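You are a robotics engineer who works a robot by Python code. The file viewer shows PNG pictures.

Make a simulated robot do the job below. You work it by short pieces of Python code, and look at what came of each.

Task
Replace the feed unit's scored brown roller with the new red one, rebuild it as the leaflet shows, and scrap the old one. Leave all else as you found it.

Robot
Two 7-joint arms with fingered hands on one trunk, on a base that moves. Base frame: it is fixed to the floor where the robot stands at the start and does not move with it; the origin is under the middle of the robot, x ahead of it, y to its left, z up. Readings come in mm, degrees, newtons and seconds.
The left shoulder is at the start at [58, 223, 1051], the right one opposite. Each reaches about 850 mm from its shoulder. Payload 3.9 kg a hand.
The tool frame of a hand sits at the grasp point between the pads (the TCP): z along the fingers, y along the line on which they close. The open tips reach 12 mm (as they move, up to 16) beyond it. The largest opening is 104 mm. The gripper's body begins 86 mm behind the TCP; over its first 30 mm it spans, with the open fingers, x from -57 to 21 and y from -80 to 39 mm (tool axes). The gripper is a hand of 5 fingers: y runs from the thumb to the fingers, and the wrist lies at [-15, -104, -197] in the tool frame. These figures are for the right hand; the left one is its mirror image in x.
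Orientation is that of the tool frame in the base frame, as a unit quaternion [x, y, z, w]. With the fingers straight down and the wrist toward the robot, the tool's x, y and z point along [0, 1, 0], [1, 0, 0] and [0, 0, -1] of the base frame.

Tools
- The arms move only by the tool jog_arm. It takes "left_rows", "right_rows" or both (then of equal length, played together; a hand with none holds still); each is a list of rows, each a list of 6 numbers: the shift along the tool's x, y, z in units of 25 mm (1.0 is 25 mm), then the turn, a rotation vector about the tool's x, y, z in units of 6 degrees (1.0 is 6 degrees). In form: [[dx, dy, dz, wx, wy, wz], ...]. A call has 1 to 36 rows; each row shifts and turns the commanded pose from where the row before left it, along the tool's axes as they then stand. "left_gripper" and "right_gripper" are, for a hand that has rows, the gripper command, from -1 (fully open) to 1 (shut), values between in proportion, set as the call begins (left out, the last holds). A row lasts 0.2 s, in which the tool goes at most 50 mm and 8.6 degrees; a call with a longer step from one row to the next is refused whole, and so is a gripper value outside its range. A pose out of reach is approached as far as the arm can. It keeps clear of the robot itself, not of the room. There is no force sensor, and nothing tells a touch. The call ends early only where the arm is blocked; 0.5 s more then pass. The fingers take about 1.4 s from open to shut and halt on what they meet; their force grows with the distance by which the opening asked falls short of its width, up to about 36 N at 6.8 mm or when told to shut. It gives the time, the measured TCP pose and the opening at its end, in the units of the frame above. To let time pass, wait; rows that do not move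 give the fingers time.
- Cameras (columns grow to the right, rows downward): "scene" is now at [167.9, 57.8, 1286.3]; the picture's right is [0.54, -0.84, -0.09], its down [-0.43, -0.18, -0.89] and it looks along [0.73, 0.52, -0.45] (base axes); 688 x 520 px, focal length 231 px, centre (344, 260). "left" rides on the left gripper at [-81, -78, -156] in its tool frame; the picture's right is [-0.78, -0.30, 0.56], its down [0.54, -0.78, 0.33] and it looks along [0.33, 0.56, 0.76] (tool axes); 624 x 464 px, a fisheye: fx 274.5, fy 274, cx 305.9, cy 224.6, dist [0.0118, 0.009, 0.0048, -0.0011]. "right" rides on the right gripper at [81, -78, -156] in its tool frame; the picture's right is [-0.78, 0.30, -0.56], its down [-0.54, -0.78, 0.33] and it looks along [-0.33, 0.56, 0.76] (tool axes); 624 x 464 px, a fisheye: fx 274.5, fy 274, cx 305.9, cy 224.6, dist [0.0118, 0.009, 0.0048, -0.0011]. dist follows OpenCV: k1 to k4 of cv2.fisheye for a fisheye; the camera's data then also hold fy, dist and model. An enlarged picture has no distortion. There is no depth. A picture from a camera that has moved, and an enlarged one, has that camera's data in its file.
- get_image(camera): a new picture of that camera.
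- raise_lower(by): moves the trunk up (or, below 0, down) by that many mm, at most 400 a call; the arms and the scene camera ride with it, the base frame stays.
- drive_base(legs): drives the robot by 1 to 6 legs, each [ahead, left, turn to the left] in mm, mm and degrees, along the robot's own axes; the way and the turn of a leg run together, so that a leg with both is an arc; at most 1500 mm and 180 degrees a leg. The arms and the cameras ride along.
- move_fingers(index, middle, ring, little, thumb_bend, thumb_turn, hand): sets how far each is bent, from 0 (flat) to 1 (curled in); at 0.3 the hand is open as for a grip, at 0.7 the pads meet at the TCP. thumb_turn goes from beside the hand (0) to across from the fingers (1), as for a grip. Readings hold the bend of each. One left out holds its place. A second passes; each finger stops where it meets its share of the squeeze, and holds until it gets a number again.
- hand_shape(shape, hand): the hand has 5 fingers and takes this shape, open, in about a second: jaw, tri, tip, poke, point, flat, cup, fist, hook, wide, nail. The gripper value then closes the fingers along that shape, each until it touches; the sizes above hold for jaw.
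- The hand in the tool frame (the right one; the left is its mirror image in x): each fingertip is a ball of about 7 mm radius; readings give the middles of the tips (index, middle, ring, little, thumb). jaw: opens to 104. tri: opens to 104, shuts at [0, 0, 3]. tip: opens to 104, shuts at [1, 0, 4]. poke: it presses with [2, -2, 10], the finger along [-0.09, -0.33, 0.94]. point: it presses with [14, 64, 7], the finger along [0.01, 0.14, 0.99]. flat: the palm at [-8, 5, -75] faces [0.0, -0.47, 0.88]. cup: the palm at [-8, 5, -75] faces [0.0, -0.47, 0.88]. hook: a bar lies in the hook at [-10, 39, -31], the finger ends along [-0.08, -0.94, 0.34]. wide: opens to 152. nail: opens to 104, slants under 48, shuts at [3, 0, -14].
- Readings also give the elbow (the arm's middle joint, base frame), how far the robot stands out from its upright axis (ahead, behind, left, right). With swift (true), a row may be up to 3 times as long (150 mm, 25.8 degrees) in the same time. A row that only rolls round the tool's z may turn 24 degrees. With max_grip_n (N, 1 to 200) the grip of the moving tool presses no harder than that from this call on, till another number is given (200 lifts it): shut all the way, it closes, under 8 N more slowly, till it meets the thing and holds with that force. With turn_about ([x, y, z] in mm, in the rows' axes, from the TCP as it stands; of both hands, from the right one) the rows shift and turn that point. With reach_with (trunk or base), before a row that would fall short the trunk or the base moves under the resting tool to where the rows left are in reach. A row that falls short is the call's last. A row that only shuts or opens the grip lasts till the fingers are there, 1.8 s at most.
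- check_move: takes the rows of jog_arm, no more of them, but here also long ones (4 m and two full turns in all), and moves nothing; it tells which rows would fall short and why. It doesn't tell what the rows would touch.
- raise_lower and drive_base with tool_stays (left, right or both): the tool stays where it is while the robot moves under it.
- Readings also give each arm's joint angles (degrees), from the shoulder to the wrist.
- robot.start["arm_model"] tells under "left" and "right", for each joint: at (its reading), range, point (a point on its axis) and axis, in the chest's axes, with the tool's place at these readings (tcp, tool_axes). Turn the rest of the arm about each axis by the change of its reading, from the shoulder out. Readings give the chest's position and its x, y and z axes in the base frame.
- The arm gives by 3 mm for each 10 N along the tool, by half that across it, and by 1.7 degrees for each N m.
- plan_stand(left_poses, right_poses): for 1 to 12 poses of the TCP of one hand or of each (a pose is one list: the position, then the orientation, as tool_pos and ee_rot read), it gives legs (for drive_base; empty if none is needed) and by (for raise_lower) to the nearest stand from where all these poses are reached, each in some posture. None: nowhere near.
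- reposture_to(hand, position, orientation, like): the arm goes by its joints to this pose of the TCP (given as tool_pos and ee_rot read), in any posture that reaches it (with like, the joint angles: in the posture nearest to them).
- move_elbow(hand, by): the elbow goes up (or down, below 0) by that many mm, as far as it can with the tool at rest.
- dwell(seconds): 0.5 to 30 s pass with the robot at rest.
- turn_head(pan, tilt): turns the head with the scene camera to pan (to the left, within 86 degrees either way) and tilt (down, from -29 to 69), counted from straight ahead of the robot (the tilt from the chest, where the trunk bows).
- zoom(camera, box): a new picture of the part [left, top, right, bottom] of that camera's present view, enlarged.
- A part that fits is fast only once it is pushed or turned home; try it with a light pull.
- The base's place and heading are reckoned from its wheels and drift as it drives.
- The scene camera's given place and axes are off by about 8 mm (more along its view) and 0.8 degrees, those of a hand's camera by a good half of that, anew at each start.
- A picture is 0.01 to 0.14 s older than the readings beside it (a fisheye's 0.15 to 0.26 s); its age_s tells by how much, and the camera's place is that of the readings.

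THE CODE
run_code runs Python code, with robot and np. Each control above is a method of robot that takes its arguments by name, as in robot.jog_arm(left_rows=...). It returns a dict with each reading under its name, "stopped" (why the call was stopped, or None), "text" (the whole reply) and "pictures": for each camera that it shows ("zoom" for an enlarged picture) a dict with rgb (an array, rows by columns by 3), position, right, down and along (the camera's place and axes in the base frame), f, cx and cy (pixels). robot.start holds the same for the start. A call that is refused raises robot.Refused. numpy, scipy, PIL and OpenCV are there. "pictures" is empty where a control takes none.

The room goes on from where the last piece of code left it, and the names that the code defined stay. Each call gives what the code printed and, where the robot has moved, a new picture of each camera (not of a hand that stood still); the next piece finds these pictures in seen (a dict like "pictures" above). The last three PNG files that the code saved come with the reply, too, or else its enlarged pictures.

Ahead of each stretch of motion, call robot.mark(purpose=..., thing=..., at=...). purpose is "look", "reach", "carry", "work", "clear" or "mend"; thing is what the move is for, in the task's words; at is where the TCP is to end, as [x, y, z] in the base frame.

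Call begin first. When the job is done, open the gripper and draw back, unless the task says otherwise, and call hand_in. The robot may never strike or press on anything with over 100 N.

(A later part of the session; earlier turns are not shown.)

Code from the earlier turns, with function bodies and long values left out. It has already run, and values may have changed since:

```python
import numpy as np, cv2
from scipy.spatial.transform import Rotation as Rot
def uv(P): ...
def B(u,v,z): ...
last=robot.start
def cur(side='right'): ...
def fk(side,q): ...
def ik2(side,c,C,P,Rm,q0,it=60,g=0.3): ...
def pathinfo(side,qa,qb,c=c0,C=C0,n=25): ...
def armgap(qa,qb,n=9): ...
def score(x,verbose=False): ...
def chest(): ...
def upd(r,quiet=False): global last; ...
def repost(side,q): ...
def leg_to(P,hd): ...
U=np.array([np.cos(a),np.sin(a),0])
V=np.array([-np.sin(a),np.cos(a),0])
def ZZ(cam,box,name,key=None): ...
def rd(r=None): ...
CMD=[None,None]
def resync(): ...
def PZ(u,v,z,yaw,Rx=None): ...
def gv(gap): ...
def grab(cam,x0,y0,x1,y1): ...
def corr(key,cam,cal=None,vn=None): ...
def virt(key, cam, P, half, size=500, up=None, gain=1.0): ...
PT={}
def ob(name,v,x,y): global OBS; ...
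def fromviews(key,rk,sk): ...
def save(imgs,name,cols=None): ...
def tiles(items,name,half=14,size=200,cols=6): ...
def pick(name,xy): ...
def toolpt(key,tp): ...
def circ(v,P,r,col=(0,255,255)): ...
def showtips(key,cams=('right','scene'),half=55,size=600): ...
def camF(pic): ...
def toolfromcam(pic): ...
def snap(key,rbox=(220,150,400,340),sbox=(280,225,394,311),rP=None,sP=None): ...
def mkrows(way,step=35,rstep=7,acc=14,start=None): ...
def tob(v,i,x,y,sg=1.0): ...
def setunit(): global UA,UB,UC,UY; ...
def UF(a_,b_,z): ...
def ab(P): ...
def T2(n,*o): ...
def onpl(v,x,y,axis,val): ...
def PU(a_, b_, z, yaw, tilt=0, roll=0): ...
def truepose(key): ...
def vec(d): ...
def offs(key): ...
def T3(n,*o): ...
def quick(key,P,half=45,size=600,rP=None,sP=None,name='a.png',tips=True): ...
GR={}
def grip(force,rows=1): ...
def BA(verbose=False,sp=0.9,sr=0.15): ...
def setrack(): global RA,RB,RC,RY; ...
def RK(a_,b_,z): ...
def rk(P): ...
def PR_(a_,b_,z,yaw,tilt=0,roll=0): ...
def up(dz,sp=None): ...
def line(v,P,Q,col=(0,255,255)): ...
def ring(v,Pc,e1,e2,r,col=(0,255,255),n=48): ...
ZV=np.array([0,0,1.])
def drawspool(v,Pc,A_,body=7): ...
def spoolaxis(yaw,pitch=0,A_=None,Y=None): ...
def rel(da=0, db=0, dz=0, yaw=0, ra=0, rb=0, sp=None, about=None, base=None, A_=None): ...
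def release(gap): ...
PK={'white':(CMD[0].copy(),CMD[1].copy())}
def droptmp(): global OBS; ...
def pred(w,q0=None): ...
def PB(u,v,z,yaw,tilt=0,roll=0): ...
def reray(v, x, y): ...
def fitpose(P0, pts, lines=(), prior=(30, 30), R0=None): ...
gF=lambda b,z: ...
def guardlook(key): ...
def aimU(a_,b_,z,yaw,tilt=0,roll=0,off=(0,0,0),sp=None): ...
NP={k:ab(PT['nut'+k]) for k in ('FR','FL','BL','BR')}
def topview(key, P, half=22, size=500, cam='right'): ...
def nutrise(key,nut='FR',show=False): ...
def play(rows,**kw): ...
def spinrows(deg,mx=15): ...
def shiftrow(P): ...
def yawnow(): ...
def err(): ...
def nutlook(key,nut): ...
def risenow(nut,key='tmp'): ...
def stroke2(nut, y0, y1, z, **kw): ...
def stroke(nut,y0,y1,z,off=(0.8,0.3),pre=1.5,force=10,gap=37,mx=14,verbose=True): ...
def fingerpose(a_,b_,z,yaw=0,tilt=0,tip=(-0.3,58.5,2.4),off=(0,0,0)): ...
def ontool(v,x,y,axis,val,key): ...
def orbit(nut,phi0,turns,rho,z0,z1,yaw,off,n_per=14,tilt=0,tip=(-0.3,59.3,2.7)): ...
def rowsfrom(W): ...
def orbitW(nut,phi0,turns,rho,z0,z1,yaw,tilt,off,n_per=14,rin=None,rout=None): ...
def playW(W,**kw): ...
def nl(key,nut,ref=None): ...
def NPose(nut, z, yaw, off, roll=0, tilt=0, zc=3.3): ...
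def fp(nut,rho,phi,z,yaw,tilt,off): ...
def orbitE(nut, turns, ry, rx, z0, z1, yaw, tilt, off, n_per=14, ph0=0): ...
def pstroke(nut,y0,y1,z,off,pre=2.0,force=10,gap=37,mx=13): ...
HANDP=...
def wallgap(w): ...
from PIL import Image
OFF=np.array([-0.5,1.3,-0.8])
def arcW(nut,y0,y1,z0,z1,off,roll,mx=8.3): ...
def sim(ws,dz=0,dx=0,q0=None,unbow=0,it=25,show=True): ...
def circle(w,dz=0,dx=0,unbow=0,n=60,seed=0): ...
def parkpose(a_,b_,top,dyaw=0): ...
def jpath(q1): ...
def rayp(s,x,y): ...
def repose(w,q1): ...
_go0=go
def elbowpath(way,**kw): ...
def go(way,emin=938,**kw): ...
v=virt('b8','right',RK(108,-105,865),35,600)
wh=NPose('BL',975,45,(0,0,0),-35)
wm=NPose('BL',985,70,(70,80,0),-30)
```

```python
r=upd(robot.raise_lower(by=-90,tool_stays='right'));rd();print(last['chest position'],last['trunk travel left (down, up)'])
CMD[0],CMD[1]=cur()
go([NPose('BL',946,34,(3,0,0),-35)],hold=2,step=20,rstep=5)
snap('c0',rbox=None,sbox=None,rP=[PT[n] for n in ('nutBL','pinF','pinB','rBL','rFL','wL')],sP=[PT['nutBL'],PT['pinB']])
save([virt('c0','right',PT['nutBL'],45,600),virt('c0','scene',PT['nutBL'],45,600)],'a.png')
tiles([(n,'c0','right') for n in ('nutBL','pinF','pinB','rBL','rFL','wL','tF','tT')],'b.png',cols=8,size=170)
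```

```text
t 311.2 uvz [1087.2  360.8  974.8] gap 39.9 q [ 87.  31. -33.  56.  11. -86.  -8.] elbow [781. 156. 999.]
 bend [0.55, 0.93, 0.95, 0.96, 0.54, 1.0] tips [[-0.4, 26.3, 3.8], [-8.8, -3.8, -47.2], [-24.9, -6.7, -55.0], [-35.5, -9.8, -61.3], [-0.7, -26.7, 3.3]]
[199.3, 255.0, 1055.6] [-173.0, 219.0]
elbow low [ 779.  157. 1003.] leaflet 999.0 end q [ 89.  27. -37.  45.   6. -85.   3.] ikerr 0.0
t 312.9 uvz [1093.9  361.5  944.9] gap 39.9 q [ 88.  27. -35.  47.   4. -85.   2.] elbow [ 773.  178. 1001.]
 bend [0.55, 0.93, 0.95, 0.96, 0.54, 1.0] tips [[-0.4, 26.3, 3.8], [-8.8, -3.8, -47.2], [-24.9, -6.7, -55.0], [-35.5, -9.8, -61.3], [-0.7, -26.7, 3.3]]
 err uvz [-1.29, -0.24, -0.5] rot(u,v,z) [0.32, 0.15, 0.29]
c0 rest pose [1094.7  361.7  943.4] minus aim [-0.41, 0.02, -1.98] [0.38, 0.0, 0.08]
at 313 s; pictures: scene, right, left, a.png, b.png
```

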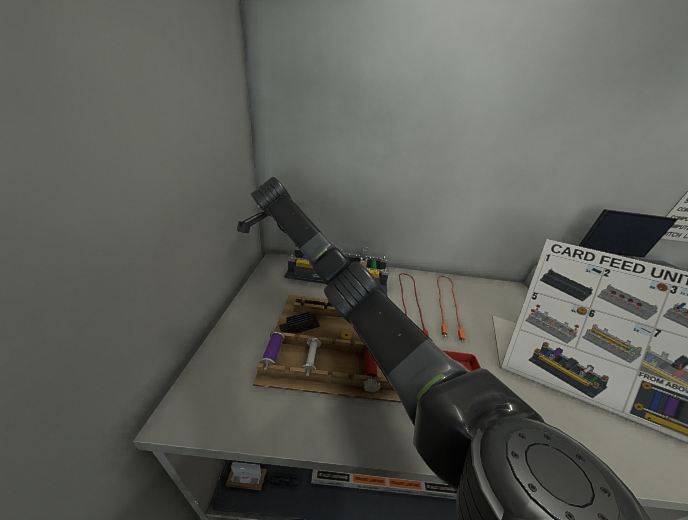

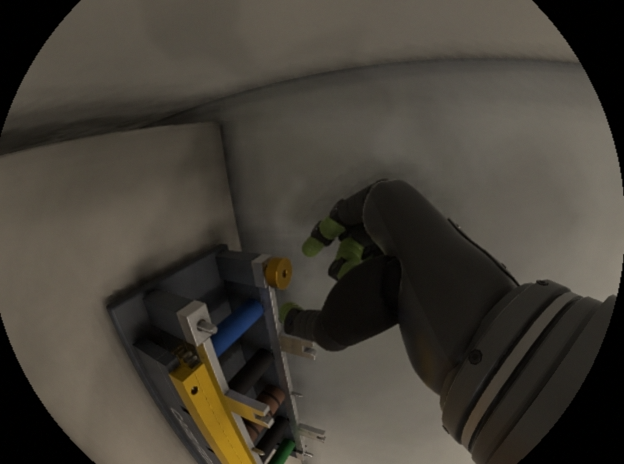

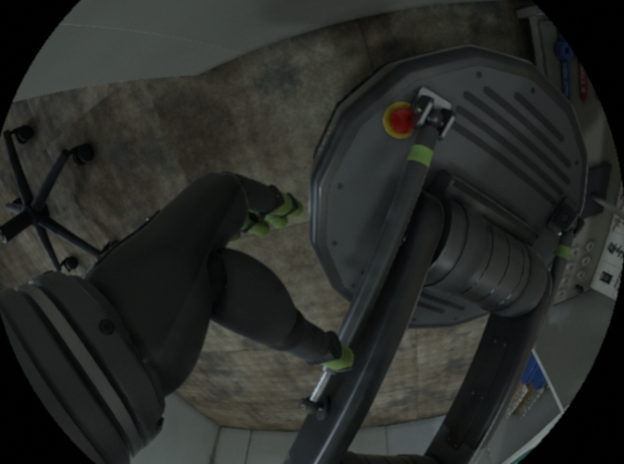

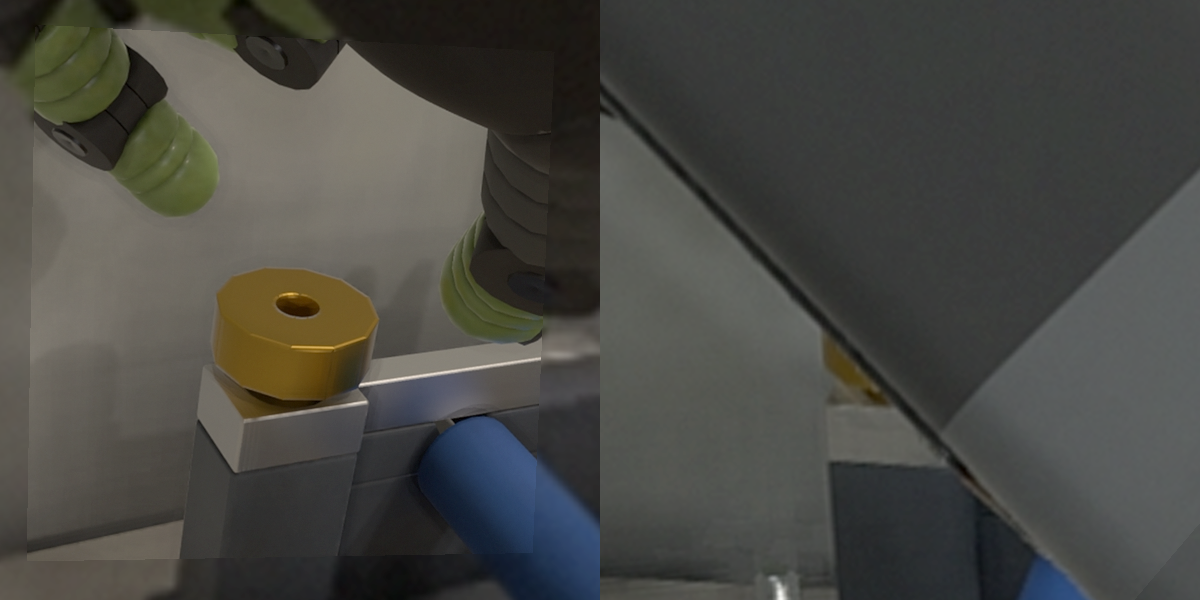

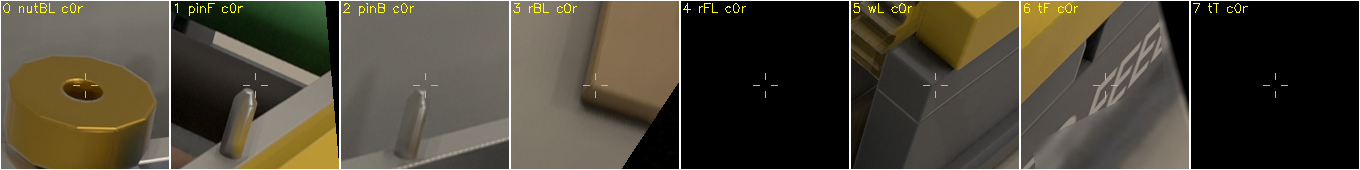

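```python
pick('b.png',[(83,89),(249,92),(420,92)]);BA();d,_=offs('c0')
OFF=np.array([0.0,0.0,-0.8])
w=NPose('BL',926.7,32,OFF,-35);print(wallgap(w))
go([w+(9,)],gap=38)
robot.mark(purpose='work',thing='back left thumb nut',at=list(NPose('BL',927,110,OFF,-35)[0]))
grip(18);print(err())
W=arcW('BL',32,110,926.7,927.2,OFF,-35);t=robot.check_move(right_rows=rowsfrom(W))['text'][:200];print(t)
if t.startswith('every'):playW(W+[W[-1]]);rd();print(err())
nl('c1','BL','b0')
```

```text
cost 92.5 right [2.14, 2.2, -3.6, 0.31, -0.25, -0.0] scene [-3.13, -1.06, -6.9, 0.04, -0.44, 0.73] worst [('wL', 'm1', 'r', 0.98), ('tF', 'm1', 'r', 0.58), ('rBR', 'p2', 'r', 0.53)]
unit centre [1054.4  217.1    0. ] yaw -2.72
c0 true [ 32.9 146.4 944.4] true-aim [-0.89, 0.05, -1.0] rot [0.26, 0.06, 0.07]
8.4
elbow low [ 769.  181. 1002.] leaflet 999.0 end q [ 87.  26. -36.  43.   3. -83.   5.] ikerr 0.0
t 314.0 uvz [1097.7  361.5  926.5] gap 39.9 q [ 87.  26. -35.  44.   3. -84.   4.] elbow [771. 182. 998.]
 bend [0.55, 0.93, 0.95, 0.96, 0.54, 1.0] tips [[-0.4, 26.3, 3.8], [-8.8, -3.8, -47.2], [-24.9, -6.7, -55.0], [-35.5, -9.8, -61.3], [-0.7, -26.7, 3.3]]
 err uvz [-0.59, -0.02, -0.4] rot(u,v,z) [0.28, 0.15, 0.42]
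t 315.7 uvz [1097.8  361.   926.1] gap 19.8 q [ 87.  26. -35.  44.   3. -84.   4.] elbow [769. 181. 998.]
 bend [0.62, 0.94, 0.97, 0.98, 0.63, 1.0] tips [[0.0, 15.9, 3.9], [-7.7, -4.6, -49.0], [-25.1, -6.8, -57.6], [-35.5, -8.7, -64.4], [0.5, -14.8, 1.8]]
[-0.4 -0.5 -0.8]
every row is in reach
right fingertips at the last pose, as now bent (base frame): [[868.0, 763.0, 923.0], [864.0, 732.0, 971.0], [872.0, 735.0, 988.0], [877.0, 738.0, 1000.0], [887.0, 737.0, 924.0]]
t 318.3 uvz [1097.1  358.4  927.7] gap 17.5 q [ 79.  42. -19.  50.  65. -75. -83.] elbow [794.  83. 975.]
 bend [0.63, 1.0, 1.0, 1.0, 0.63, 1.0] tips [[0.1, 16.1, 3.5], [-8.4, -3.7, -59.1], [-25.2, -5.3, -65.3], [-36.9, -6.1, -71.0], [-0.1, -16.5, 3.5]]
[-0.2 -1.   0.3]
c1 rest pose [1095.7  358.4  925.3] minus aim [-1.65, -0.88, -2.08] [0.54, 0.26, 0.13]
at 318 s; pictures: scene, right, a.png
```

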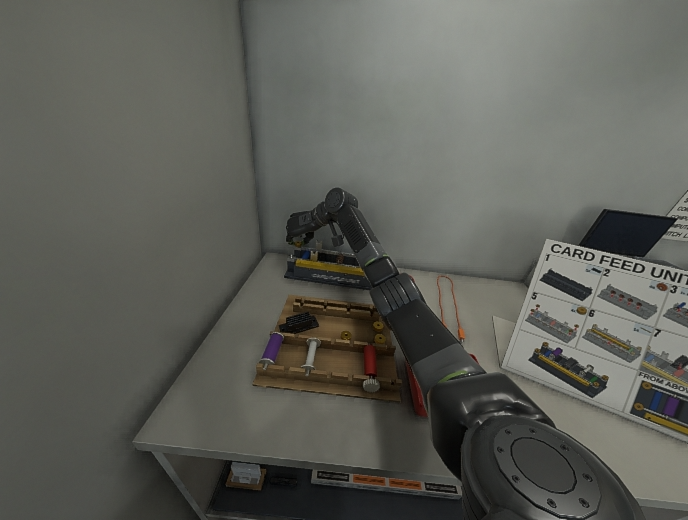

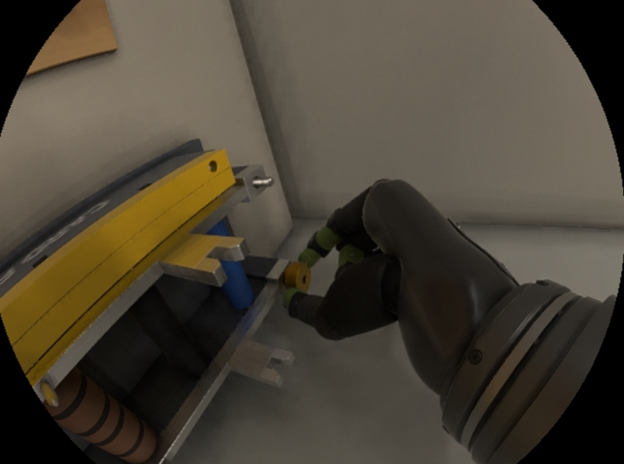

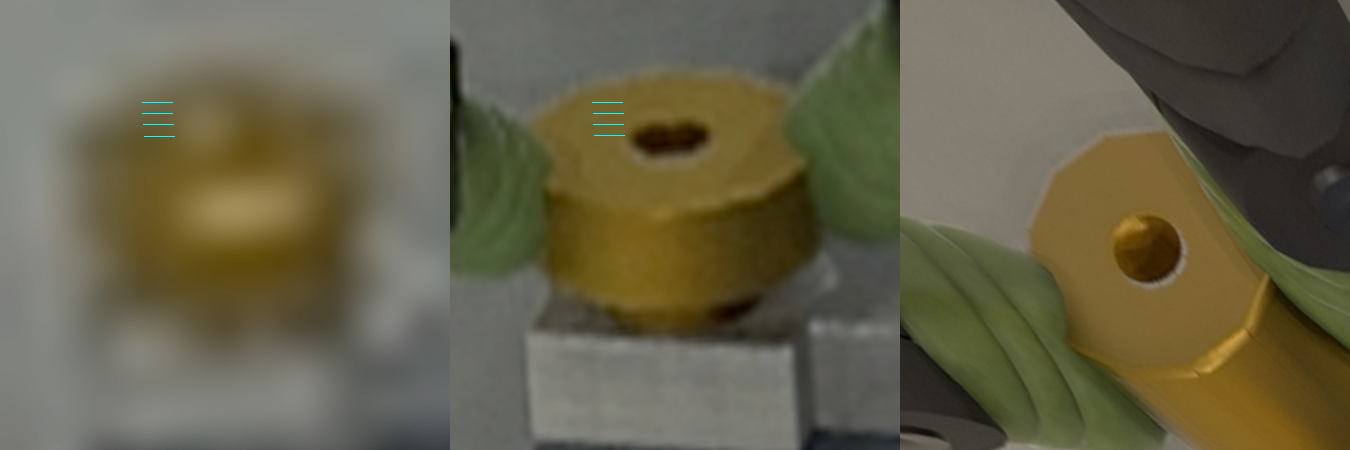

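```python
print(HANDP.round())
OPENP=np.array([[x,y,z] for x in(-10,14,24) for (y,z) in((66,8),(68,-10),(66,-40),(55,-70))]+[[x,-68,z] for x in(-10,10) for z in (8,-30)])
def pathgap(way,opened=True,**kw):
    rows,poses=mkrows(way,kw.get('step',35),kw.get('rstep',7));H=np.vstack([HANDP,OPENP]) if opened else HANDP
    g=[1146-((p+(Rm@H.T).T)@U).max() for p,Rm in poses];cam=[504-(p+Rm@np.array([81,-78,-156]))@V for p,Rm in poses]
    print('wall gaps',np.round(g).astype(int).tolist(),'camera to left wall',round(min(cam)))
w1=NPose('BL',960,100,OFF+[6,0,0],-33);w2=fp('BL',25,-2,948,-2,6,OFF);w3=fp('BL',24,-2,923.5,-2,6,OFF)
wm=NPose('BL',960,55,OFF+[26,8,0],-20,3)
way=[up(8,6),w1+(20,),wm,w2,w3+(14,)];pathgap(way,rstep=8)
print('thumb',[ab(w[0]+w[1]@np.array([0,-55.7,2.3])) for w in orbitE('BL',1,14.3,12,923.5,924,-2,6,OFF,n_per=8)])
```

```text
[[ -58.   30.  -38.]
 [   8.   52.  -33.]
 [  -8.   52.  -33.]
 [   8.   43.  -11.]
 [  -8.   43.  -11.]
 [ -18.   45.  -50.]
 [ -35.   42.  -48.]
 [  12.  -48.  -15.]
 [ -12.  -48.  -15.]
 [ -58.  -40. -110.]
 [ -58.   30. -100.]
 [   0.   36.    3.]]
wall gaps [16, 19, 26, 31, 28, 25, 23, 21, 21, 21, 20, 16, 12, 9, 7, 6, 6, 5, 4, 4, 4] camera to left wall 56
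thumb [array([-60.5, 156.3, 937.5]), array([-70.5, 160.2, 937.6]), array([-80.7, 157. , 937.6]), array([-85.2, 148.7, 937.7]), array([-81.3, 140.1, 937.8]), array([-71.3, 136.2, 937.8]), array([-61.1, 139.4, 937.9]), array([-56.6, 147.7, 938. ])]
at 318 s; pictures: none, as the robot has not moved
```

```python
OPENP=np.array([[x,y,z] for x in(-10,12) for (y,z) in((62,8),(63,-10),(60,-40),(50,-70))]+[[x,-65,z] for x in(-10,10) for z in (8,-30)])
YO=10
w2=fp('BL',23,YO,946,YO,6,OFF);w3=fp('BL',22,YO,923.7,YO,6,OFF)
way=[up(8,6),w1+(20,),wm,w2,w3+(12,)];pathgap(way,rstep=8)
robot.mark(purpose='reach',thing='back left thumb nut',at=list(w3[0]))
r=go(way,gap=97,rstep=8)
print(err());quick('c2',PT['nutBL'],45)
```

```text
wall gaps [17, 19, 26, 31, 28, 25, 23, 21, 21, 21, 21, 20, 17, 15, 13, 12, 12, 12, 13, 13] camera to left wall 76
elbow low [794.  84. 985.] leaflet 999.0 end q [ 95.  38. -53.  46.  41. -88.  40.] ikerr 0.0
t 322.7 uvz [1065.6  354.8  933.2] gap 92.0 q [ 87.  32. -25.  48.  19. -94.  31.] elbow [ 784.  148. 1004.]
 bend [0.33, 0.93, 0.95, 0.96, 0.34, 0.98] tips [[0.4, 55.2, 3.1], [-8.6, -4.1, -47.1], [-24.7, -7.4, -54.9], [-36.8, -9.3, -62.1], [-0.1, -57.1, 1.2]]
 err uvz [-2.57, -0.85, -0.92] rot(u,v,z) [0.2, 0.26, 0.3]
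[-2.5 -1.  -0.9]
c2 rest pose [1066.8  355.4  933.5] minus aim [-1.44, -0.19, -0.63] [0.16, 0.15, 0.07]
at 323 s; pictures: scene, right, a.png
```

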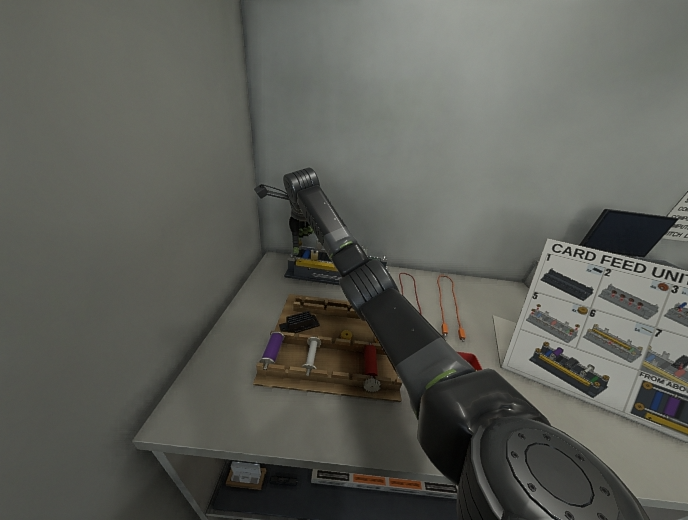

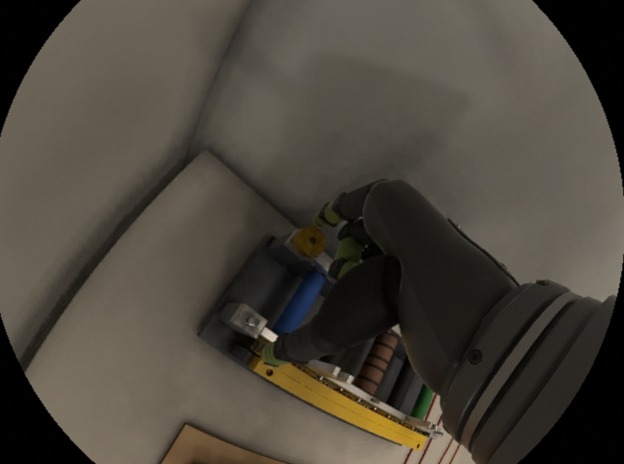

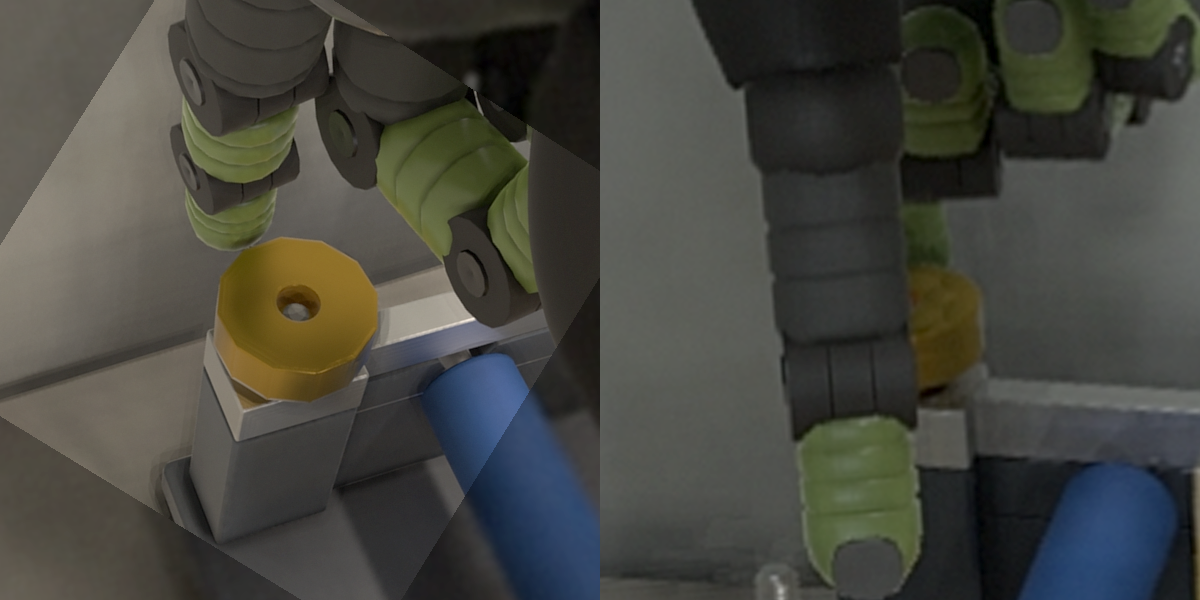

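```python
OF2=np.array([-0.6,-0.3,-0.2])
robot.mark(purpose='work',thing='back left thumb nut',at=list(fp('BL',14.3,YO,924,YO,6,OF2)[0]))
W=[fp('BL',17,YO,923.5,YO,6,OF2),fp('BL',14.3,YO,923.5,YO,6,OF2)]+orbitE('BL',3,14.3,12.0,923.5,924.8,YO,6,OF2)
playW(W+[W[-1]]);rd();print(err())
snap('c3',rbox=None,sbox=None,rP=[PT['nutBL']],sP=[UF(*NP['BL'][:2],915)])
save([virt(k,c_,UF(*NP['BL'][:2],919),20,400,gain=1.3) for c_ in ('scene','right') for k in ('c2','c3')],'a.png',2)
```

```text
t 332.9 uvz [1061.   351.7  933.2] gap 91.6 q [ 86.  32. -23.  51.  18. -96.  32.] elbow [ 785.  152. 1000.]
 bend [0.32, 0.93, 0.95, 0.96, 0.34, 0.97] tips [[0.3, 57.7, 3.0], [-8.6, -4.1, -47.1], [-24.7, -7.4, -54.9], [-36.8, -9.3, -62.1], [-0.1, -57.1, 1.2]]
[-0.  -3.2 -1.4]
c3 rest pose [1062.6  351.6  932.7] minus aim [1.41, -3.31, -1.94] [0.14, 0.02, -0.48]
at 333 s; pictures: scene, right, a.png
```

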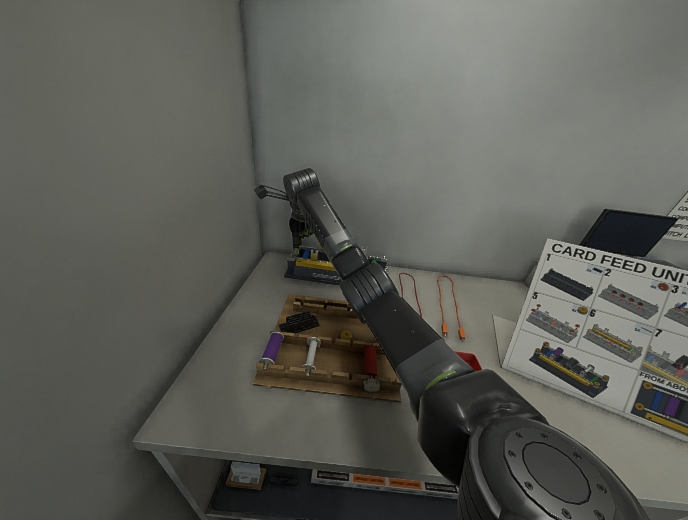

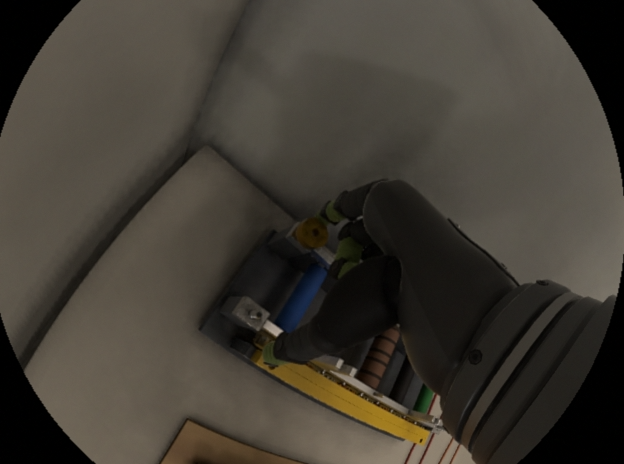

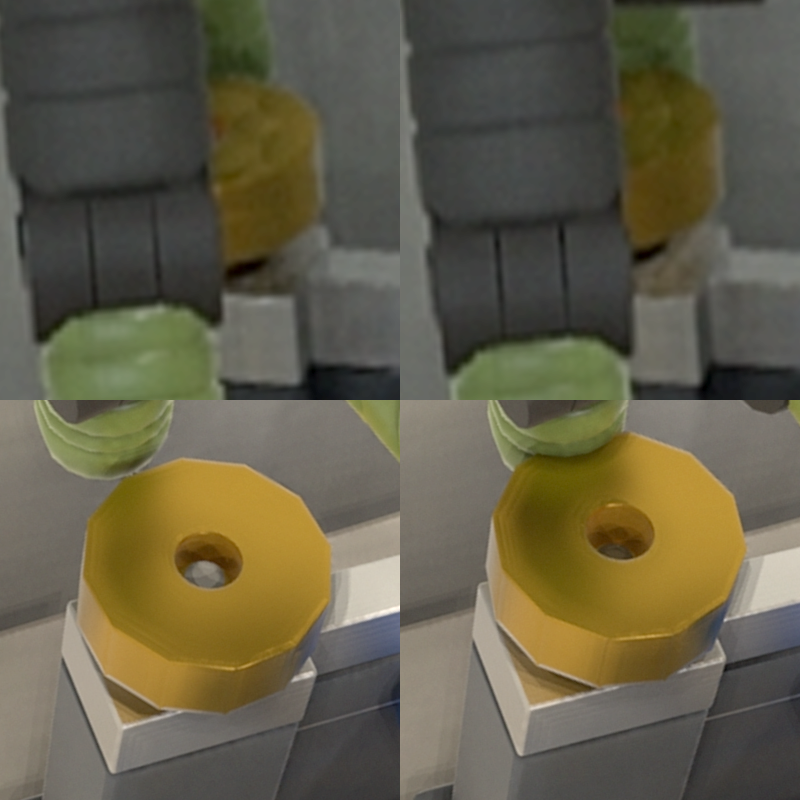

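```python
W=orbitE('BL',1.86,14.3,12.0,925.2,926,YO,6,OF2)+[fp('BL',17,YO-25,927,YO,6,OF2),fp('BL',21,YO-12,932,YO,5,OF2)]
playW(W)
OFF=np.array([-0.6,0,-0.6])
wp=NPose('BL',929.5,33,OFF,-35)
way=[fp('BL',22,YO,947,YO+2,3,OF2)+(12,),NPose('BL',953,24,OFF+[18,0,0],-22)+(14,),NPose('BL',945,32,OFF+[2,0,0],-34)+(14,),wp+(9,)]
pathgap(way,rstep=6);pathgap(way,opened=False,rstep=6)
robot.mark(purpose='reach',thing='back left thumb nut',at=list(wp[0]))
go(way,gap=38,rstep=6,hold=1)
snap('c4',rbox=None,sbox=None,rP=[PT['nutBL']],sP=[UF(*NP['BL'][:2],915)])
save([virt(k,'right',UF(*NP['BL'][:2],919),22,500,gain=1.3) for k in ('c0','c4')],'a.png',2)
```

```text
wall gaps [13, 13, 12, 11, 10, 9, 8, 7, 6, 5, 4, 3, 2, -1, -3, -5, -7, -9, -11, -12, -13] camera to left wall 45
wall gaps [23, 23, 22, 22, 21, 20, 20, 19, 19, 19, 18, 18, 17, 16, 15, 13, 12, 11, 10, 9, 8] camera to left wall 45
elbow low [ 785.  143. 1008.] leaflet 999.0 end q [ 93.  31. -57.  43.  21. -81.  12.] ikerr 0.0
t 343.6 uvz [1098.4  361.3  927.3] gap 37.9 q [ 88.  28. -40.  45.   8. -83.   6.] elbow [ 775.  174. 1003.]
 bend [0.55, 0.93, 0.95, 0.96, 0.56, 1.0] tips [[-0.3, 26.0, 4.2], [-8.6, -4.1, -47.1], [-24.7, -7.4, -54.9], [-37.0, -8.8, -62.2], [0.7, -26.7, 3.5]]
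 err uvz [-0.47, -0.15, -2.2] rot(u,v,z) [0.23, 0.29, 0.25]
c4 rest pose [1097.7  361.4  927.6] minus aim [-1.12, -0.1, -1.95] [0.33, 0.29, 0.02]
at 344 s; pictures: scene, right, a.png
```

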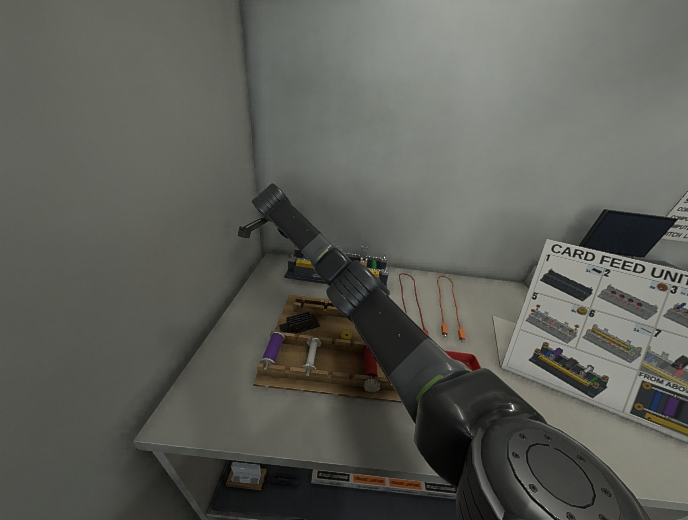

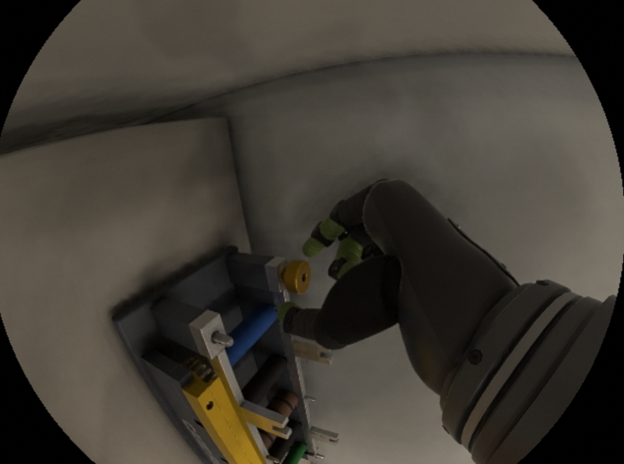

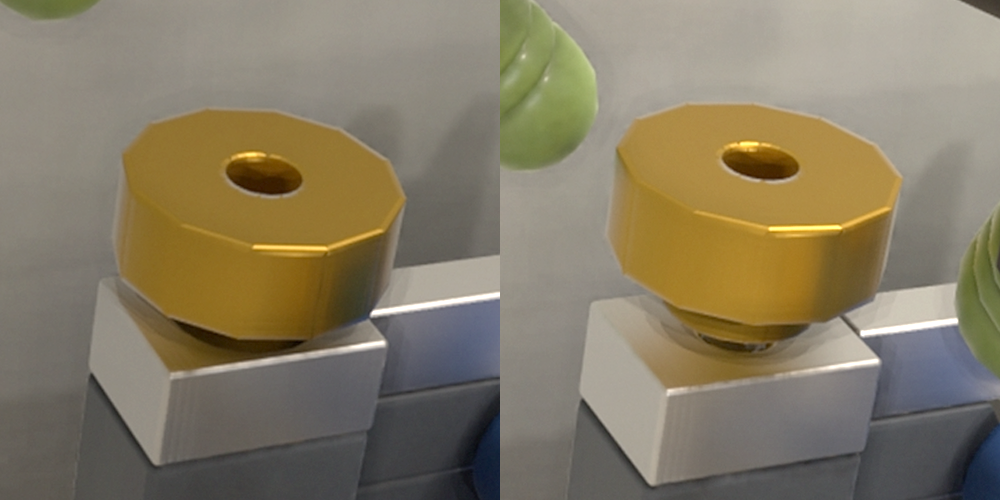

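```python
robot.mark(purpose='work',thing='back left thumb nut',at=list(NPose('BL',934,110,OFF,-35)[0]))
grip(10);print(err())
W=arcW('BL',33,110,930,932.2,OFF,-35);playW(W+[NPose('BL',933.5,110,OFF,-35)]*2);rd();print(err())
nl('c5','BL','c1')
```

```text
t 345.4 uvz [1098.2  361.3  927.7] gap 18.8 q [ 88.  28. -40.  45.   8. -83.   6.] elbow [ 775.  174. 1003.]
 bend [0.62, 0.97, 0.99, 1.0, 0.63, 1.0] tips [[-0.5, 16.6, 3.8], [-8.9, -2.9, -53.4], [-24.1, -7.6, -61.1], [-36.3, -8.2, -66.8], [-0.7, -16.6, 3.4]]
[-0.6 -0.2 -1.8]
t 348.1 uvz [1097.   358.5  931. ] gap 18.5 q [ 81.  45. -27.  50.  71. -73. -81.] elbow [795.  74. 989.]
 bend [0.62, 1.0, 1.0, 1.0, 0.63, 1.0] tips [[-0.5, 16.6, 3.8], [-9.0, -2.6, -57.8], [-25.1, -5.1, -65.0], [-37.3, -5.1, -70.4], [0.7, -17.0, 3.1]]
[-1.  -0.9 -2.5]
c5 rest pose [1097.   359.1  931.7] minus aim [-0.97, -0.23, -1.84] [0.45, 0.52, -0.1]
at 348 s; pictures: scene, right, a.png
```

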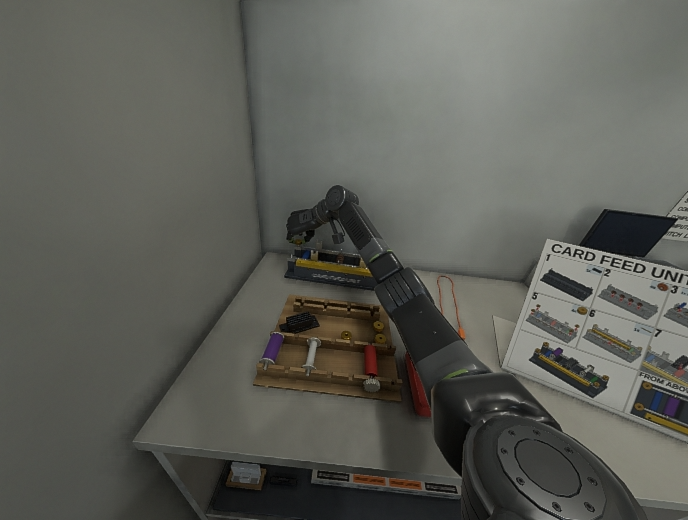

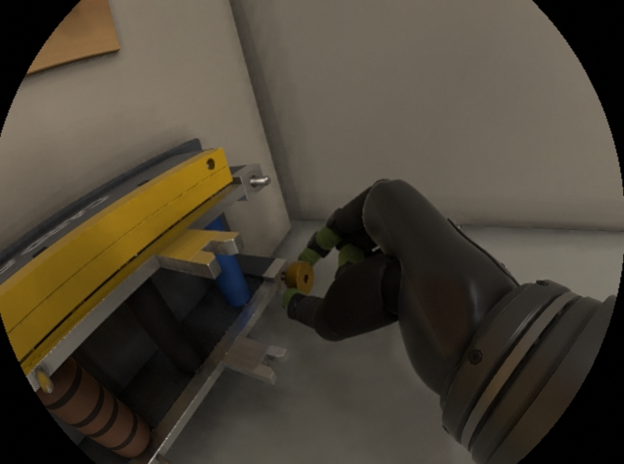

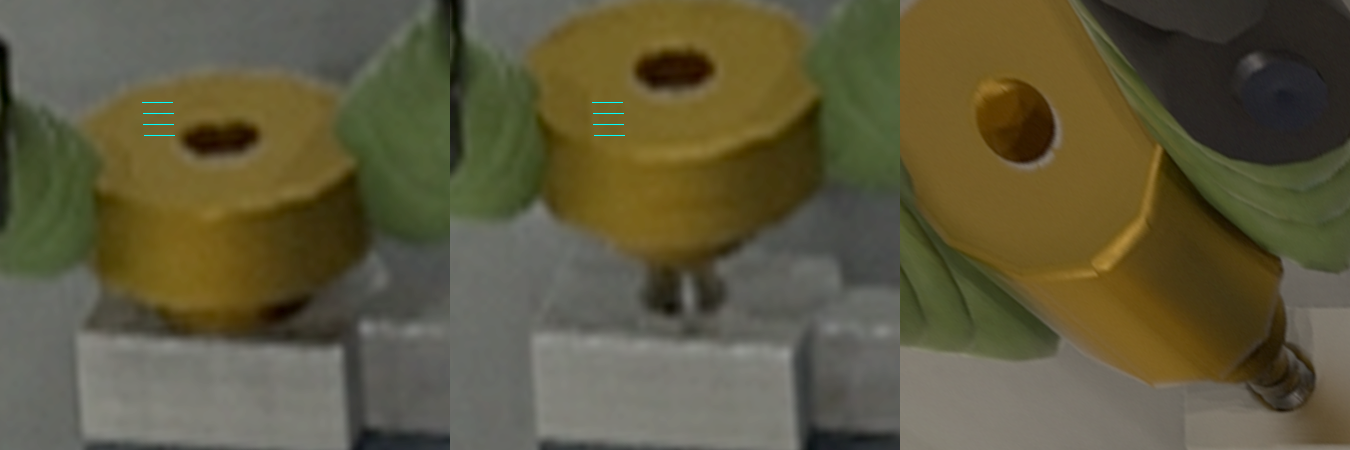

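```python
GR['BL']=NPose('BL',930,110,OFF,-35)
N=UF(38,144.5,933.3)-CMD[0];Rh=CMD[1].copy()
def parkB(u,v,top,dyaw=0):
    Rz=Rot.from_rotvec(ZV*np.radians(dyaw)).as_matrix();return (B(u,v,top)-Rz@N,Rz@Rh)
for u,v,dy in ((960,425,0),(960,425,-25),(990,440,0),(1030,440,-10)):
    E=elbowpath([up(25),parkB(u+20,v,945,dy),parkB(u,v,866,dy)]);print(u,v,dy,E[E[:,2].argmin()].round(),E[-1].round())
print(uv(UF(-69,165,851)),uv(UF(60,165,851)))
z=robot.zoom(camera='scene',box=[240,225,354,311])['pictures']['zoom'];Image.fromarray((255*(z['rgb']/255.)**0.75).astype(np.uint8)).save('s.png')
```

```text
960 425 0 [788.  26. 945.   0.  67.  51. -42.  86.  66. -60. -47.] [788.  26. 945.   0.  67.  51. -42.  86.  66. -60. -47.]
960 425 -25 [789.  50. 949.   0.  71.  47. -49.  91.  41. -69. -11.] [789.  50. 949.   0.  71.  47. -49.  91.  41. -69. -11.]
990 440 0 [788.  55. 945.   0.  70.  46. -41.  76.  66. -60. -54.] [788.  55. 945.   0.  70.  46. -41.  76.  66. -60. -54.]
1030 440 -10 [788.  77. 951.   0.  73.  43. -42.  68.  58. -59. -48.] [788.  77. 951.   0.  73.  43. -42.  68.  58. -59. -48.]
[993.3 385.2 851. ] [1122.2  379.1  851. ]
at 348 s; pictures: s.png
```

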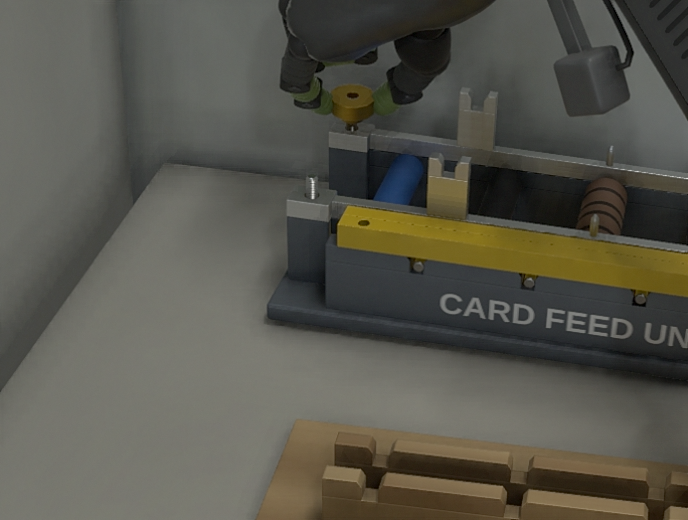

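```python
robot.mark(purpose='carry',thing='back left thumb nut',at=list(parkB(965,428,865.6,-20)[0]))
go([up(12,5),up(26,14),parkB(1010,420,958,-12),parkB(965,428,935,-20)])
r=upd(robot.move_elbow(hand='right',by=60));rd()
go([parkB(965,428,871,-20)],step=25,hold=2,emin=930)
quick('c6',B(965,428,862),30)
```

```text
elbow low [797.  61. 978.] leaflet 999.0 end q [ 79.  47. -47.  88.  49. -73. -20.] ikerr 0.0
t 350.8 uvz [960.5 428.4 933.3] gap 18.5 q [ 72.  43. -36.  89.  45. -78. -25.] elbow [787.  78. 948.]
 bend [0.62, 1.0, 1.0, 1.0, 0.63, 1.0] tips [[-0.5, 16.6, 3.8], [-9.0, -2.6, -57.8], [-25.1, -5.1, -65.0], [-37.3, -5.1, -70.4], [0.7, -17.0, 3.1]]
 err uvz [-3.2, 0.3, -1.9] rot(u,v,z) [0.52, 0.04, 0.26]
t 351.9 uvz [961.1 428.2 934.7] gap 18.5 q [ 87.  52. -61.  89.  55. -66. -15.] elbow [ 802.   44. 1013.]
 bend [0.62, 1.0, 1.0, 1.0, 0.63, 1.0] tips [[-0.5, 16.6, 3.8], [-9.0, -2.6, -57.8], [-25.1, -5.1, -65.0], [-37.8, -5.7, -70.7], [-0.4, -17.0, 3.3]]
elbow low [795.  38. 981.] leaflet 999.0 end q [ 79.  52. -61.  89.  50. -61. -13.] ikerr 0.0
t 353.4 uvz [960.5 429.2 871.7] gap 18.5 q [ 79.  53. -62.  90.  50. -60. -12.] elbow [796.  37. 984.]
 bend [0.62, 1.0, 1.0, 1.0, 0.63, 1.0] tips [[-0.5, 16.6, 3.8], [-9.0, -2.6, -57.8], [-25.1, -5.1, -65.0], [-36.4, -5.3, -71.1], [-0.4, -17.0, 3.3]]
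 err uvz [-3.17, 1.15, 0.5] rot(u,v,z) [0.6, 0.02, 0.4]
c6 rest pose [959.7 429.4 870.7] minus aim [-3.94, 1.31, -0.52] [0.64, 0.2, 0.13]
at 353 s; pictures: scene, right, a.png
```

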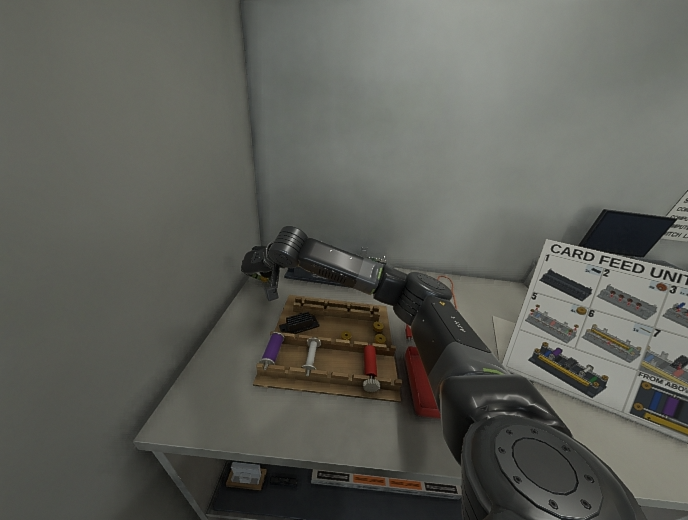

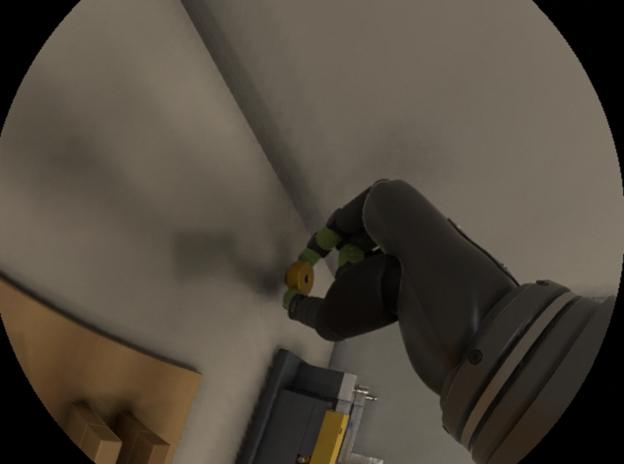

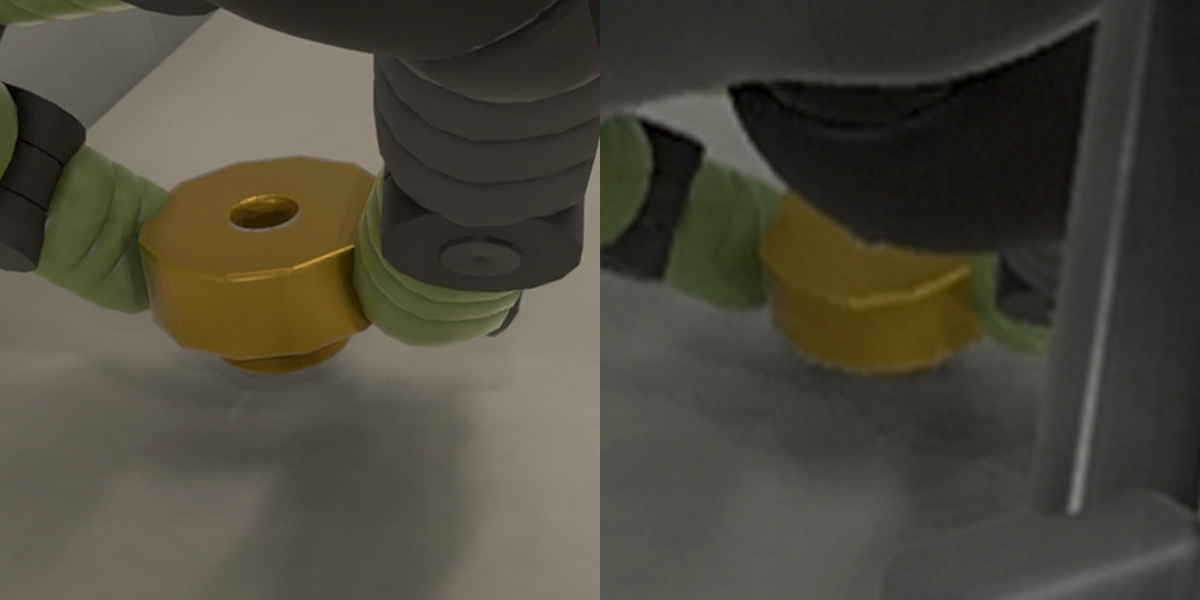

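```python
go([parkB(965,428,863.8,-20)+(4,)],quiet=True);print(err())
PK['BL']=(CMD[0].copy(),CMD[1].copy())
robot.mark(purpose='clear',thing='back left thumb nut',at=list(up(60)[0]))
release(38)
snap('c7',rbox=None,sbox=None,rP=[B(962,429,862)],sP=[B(962,429,862)])
save([virt('c7','right',B(962,429,862),30,500),virt('c7','scene',B(962,429,862),30,500)],'a.png')
c,C=chest()
st=NPose('BL',933.5,110,OFF,-35)
for g_ in (0,0.01,0.03,0.1,0.3):
    q=np.array([81,45,-27,50,71,-73,-81.])
    rows,poses=mkrows([(st[0]+[0,0,26],st[1]),parkB(1010,420,958,-12),parkB(965,428,935,-20)],start=st)
    for p,Rm in poses:q,e=ik2('right',c,C,p,Rm,q,it=14,g=g_)
    print(g_,q.round(),uv(C@fk('right',q)[2][3]+c).round())
```

```text
[-3.7 -0.3 -1.4]
t 355.9 uvz [960.5 427.8 862.4] gap 37.3 q [ 78.  53. -62.  90.  50. -59. -12.] elbow [798.  35. 981.]
 bend [0.55, 0.93, 0.96, 0.97, 0.55, 1.0] tips [[0.1, 25.6, 3.9], [-9.3, -4.2, -46.6], [-24.7, -6.2, -56.1], [-35.9, -8.7, -63.1], [-0.4, -27.4, 2.6]]
c7 rest pose [960.  427.3 862.1] minus aim [-3.64, -0.73, -1.95] [0.66, 0.11, 0.11]
0 [ 73.  43. -36.  88.  44. -77. -25.] [786.  78. 951.]
0.01 [ 73.  43. -37.  88.  44. -77. -25.] [786.  77. 953.]
0.03 [ 74.  43. -37.  88.  45. -77. -25.] [787.  75. 955.]
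0.1 [ 75.  44. -40.  88.  46. -76. -24.] [789.  71. 961.]
0.3 [ 78.  47. -46.  88.  49. -73. -21.] [794.  63. 975.]
at 356 s; pictures: scene, right, a.png
```

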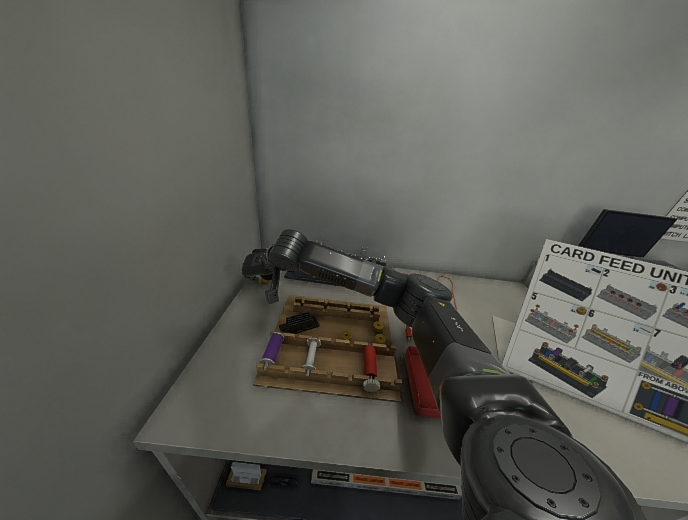

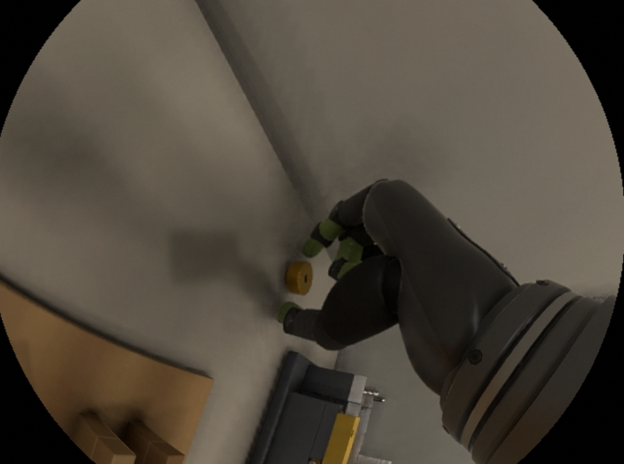

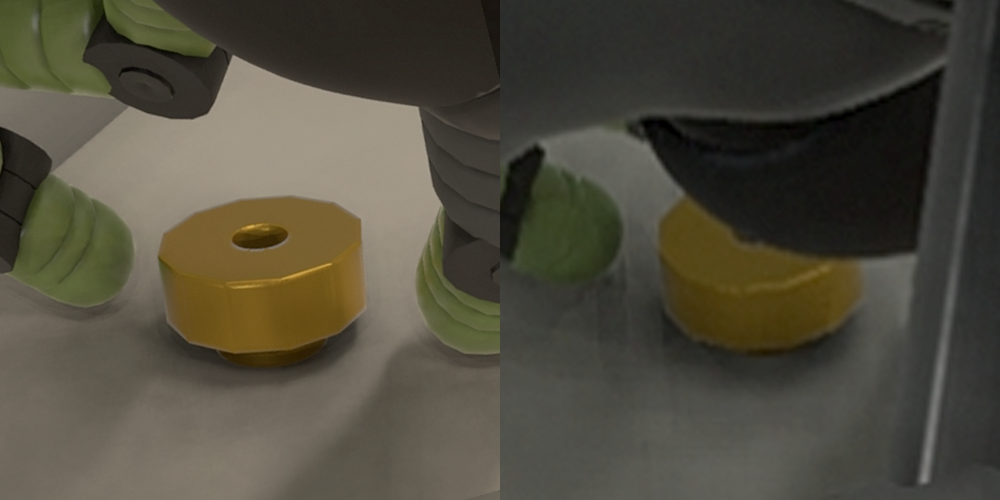

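```python
def elbowpath(way,start=None,q0=None,**kw):
    c,C=chest();q=np.array(last['right_joint angles'] if q0 is None else q0,float);rows,poses=mkrows(way,kw.get('step',35),kw.get('rstep',7),start=start);E=[]
    for p,Rm in poses:
        q,e=ik2('right',c,C,p,Rm,q,it=14,g=0);E.append(np.r_[uv(C@fk('right',q)[2][3]+c),e,q])
    return np.array(E)
def fore(ways,q0=None,start=None):
    st=start or (CMD[0],CMD[1])
    for way in ways:
        E=elbowpath(way,start=st,q0=q0);q0=E[-1,4:];st=way[-1][:2];print('  low',E[E[:,2].argmin(),:3].round(),'end',E[-1,:3].round(),q0.round(),'err',E[:,3].max().round(1))
NP['fF']=np.array([-38,-75,946.]);NP['fB']=np.array([38,-75,946.])
Z3=(0,0,0)
hov=NPose('fF',962,90,Z3,-20)
way=[up(14,8),up(60),(B(950,330,975),hov[1]),hov]
fore([way,[NPose('fF',931,90,Z3,-20)],[NPose('fF',960,90,(80,0,0),-20),NPose('fF',879,90,(80,0,0),-20)],[NPose('fF',965,90,(80,0,0),-20),NPose('fB',965,90,Z3,-25),NPose('fB',931,90,Z3,-25)],[NPose('fB',965,90,Z3,-25),NPose('fB',965,90,(128,0,0),-25),NPose('fB',879,90,(128,0,0),-25)]])
print(wallgap(NPose('fB',931,90,Z3,-25)),[ab(PT[n]) for n in ('rBL','rBR')])
```

```text
low [796.  37. 984.] end [ 741. -149. 1051.] [ 79.  88. -50.  85.  99. -70. -48.] err 0.0
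  low [ 739. -152. 1052.] end [ 736. -157. 1053.] [ 76.  90. -53.  87. 101. -64. -49.] err 0.0
  low [ 732. -162. 1055.] end [ 696. -199. 1079.] [ 72. 102. -63. 109.  99. -47. -38.] err 0.0
  low [ 764. -112. 1033.] end [ 764. -112. 1033.] [ 77.  80. -48.  69.  96. -66. -62.] err 0.0
  low [ 765. -109. 1034.] end [ 700. -194. 1079.] [ 68. 101. -61. 106.  96. -43. -40.] err 0.0
20.7 [array([-144. ,  120.9,  855.9]), array([-132.3, -153.8,  855.9])]
at 356 s; pictures: none, as the robot has not moved
```

```python
robot.mark(purpose='reach',thing='front bar',at=list(NPose('fF',931,90,Z3,-20)[0]))
go([up(14,8),up(55),(B(955,330,972),hov[1]),hov],step=42,hold=2)
PF=UF(-38,-75,935)
snap('d0',rbox=None,sbox=None,rP=[PF,PT['pinF'],PT['pinB'],UF(-38,-145,918),UF(-38,145,918),UF(38,-145,918),PT['wR']],sP=[PF,UF(-38,145,918),UF(-38,-145,918)])
vs=[virt('d0',c_,PF,45,600) for c_ in ('right','scene')]
for v in vs:
    for a_ in (-41,-35):line(v,[UF(a_,-85,913),UF(a_,-85,946),UF(a_,-65,946),UF(a_,-65,913)]) 
save(vs,'a.png')
tiles([(n,'d0','right') for n in ('pinF','pinB','wR','wL','tF','tT','id0','id1')],'b.png',cols=8,size=170)
```

```text
elbow low [796.  37. 984.] leaflet 128.0 end q [ 79.  88. -50.  85.  99. -70. -48.] ikerr 0.0
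t 359.7 uvz [1010.6  144.7  958.8] gap 37.3 q [ 78.  89. -49.  86. 100. -70. -48.] elbow [ 742. -150. 1048.]
 bend [0.55, 0.93, 0.95, 0.96, 0.55, 1.0] tips [[0.1, 25.6, 3.9], [-9.3, -4.2, -46.6], [-25.2, -7.0, -55.2], [-36.3, -9.4, -62.0], [-0.4, -27.4, 2.6]]
 err uvz [-1.2, 0.56, -3.0] rot(u,v,z) [0.15, -0.03, 0.1]
d0 rest pose [1009.2  144.   958.3] minus aim [-2.54, -0.05, -3.54] [0.24, -0.03, -0.05]
Traceback (most recent call last):
  File "code144", line 7, in <module>
    for a_ in (-41,-35):line(v,[UF(a_,-85,913),UF(a_,-85,946),UF(a_,-65,946),UF(a_,-65,913)])
                        ~~~~^^^^^^^^^^^^^^^^^^^^^^^^^^^^^^^^^^^^^^^^^^^^^^^^^^^^^^^^^^^^^^^^^
TypeError: line() missing 1 required positional argument: 'Q'
at 360 s; pictures: scene, right, 1021_zoom.png, 1023_zoom.png, 1024_zoom.png
```

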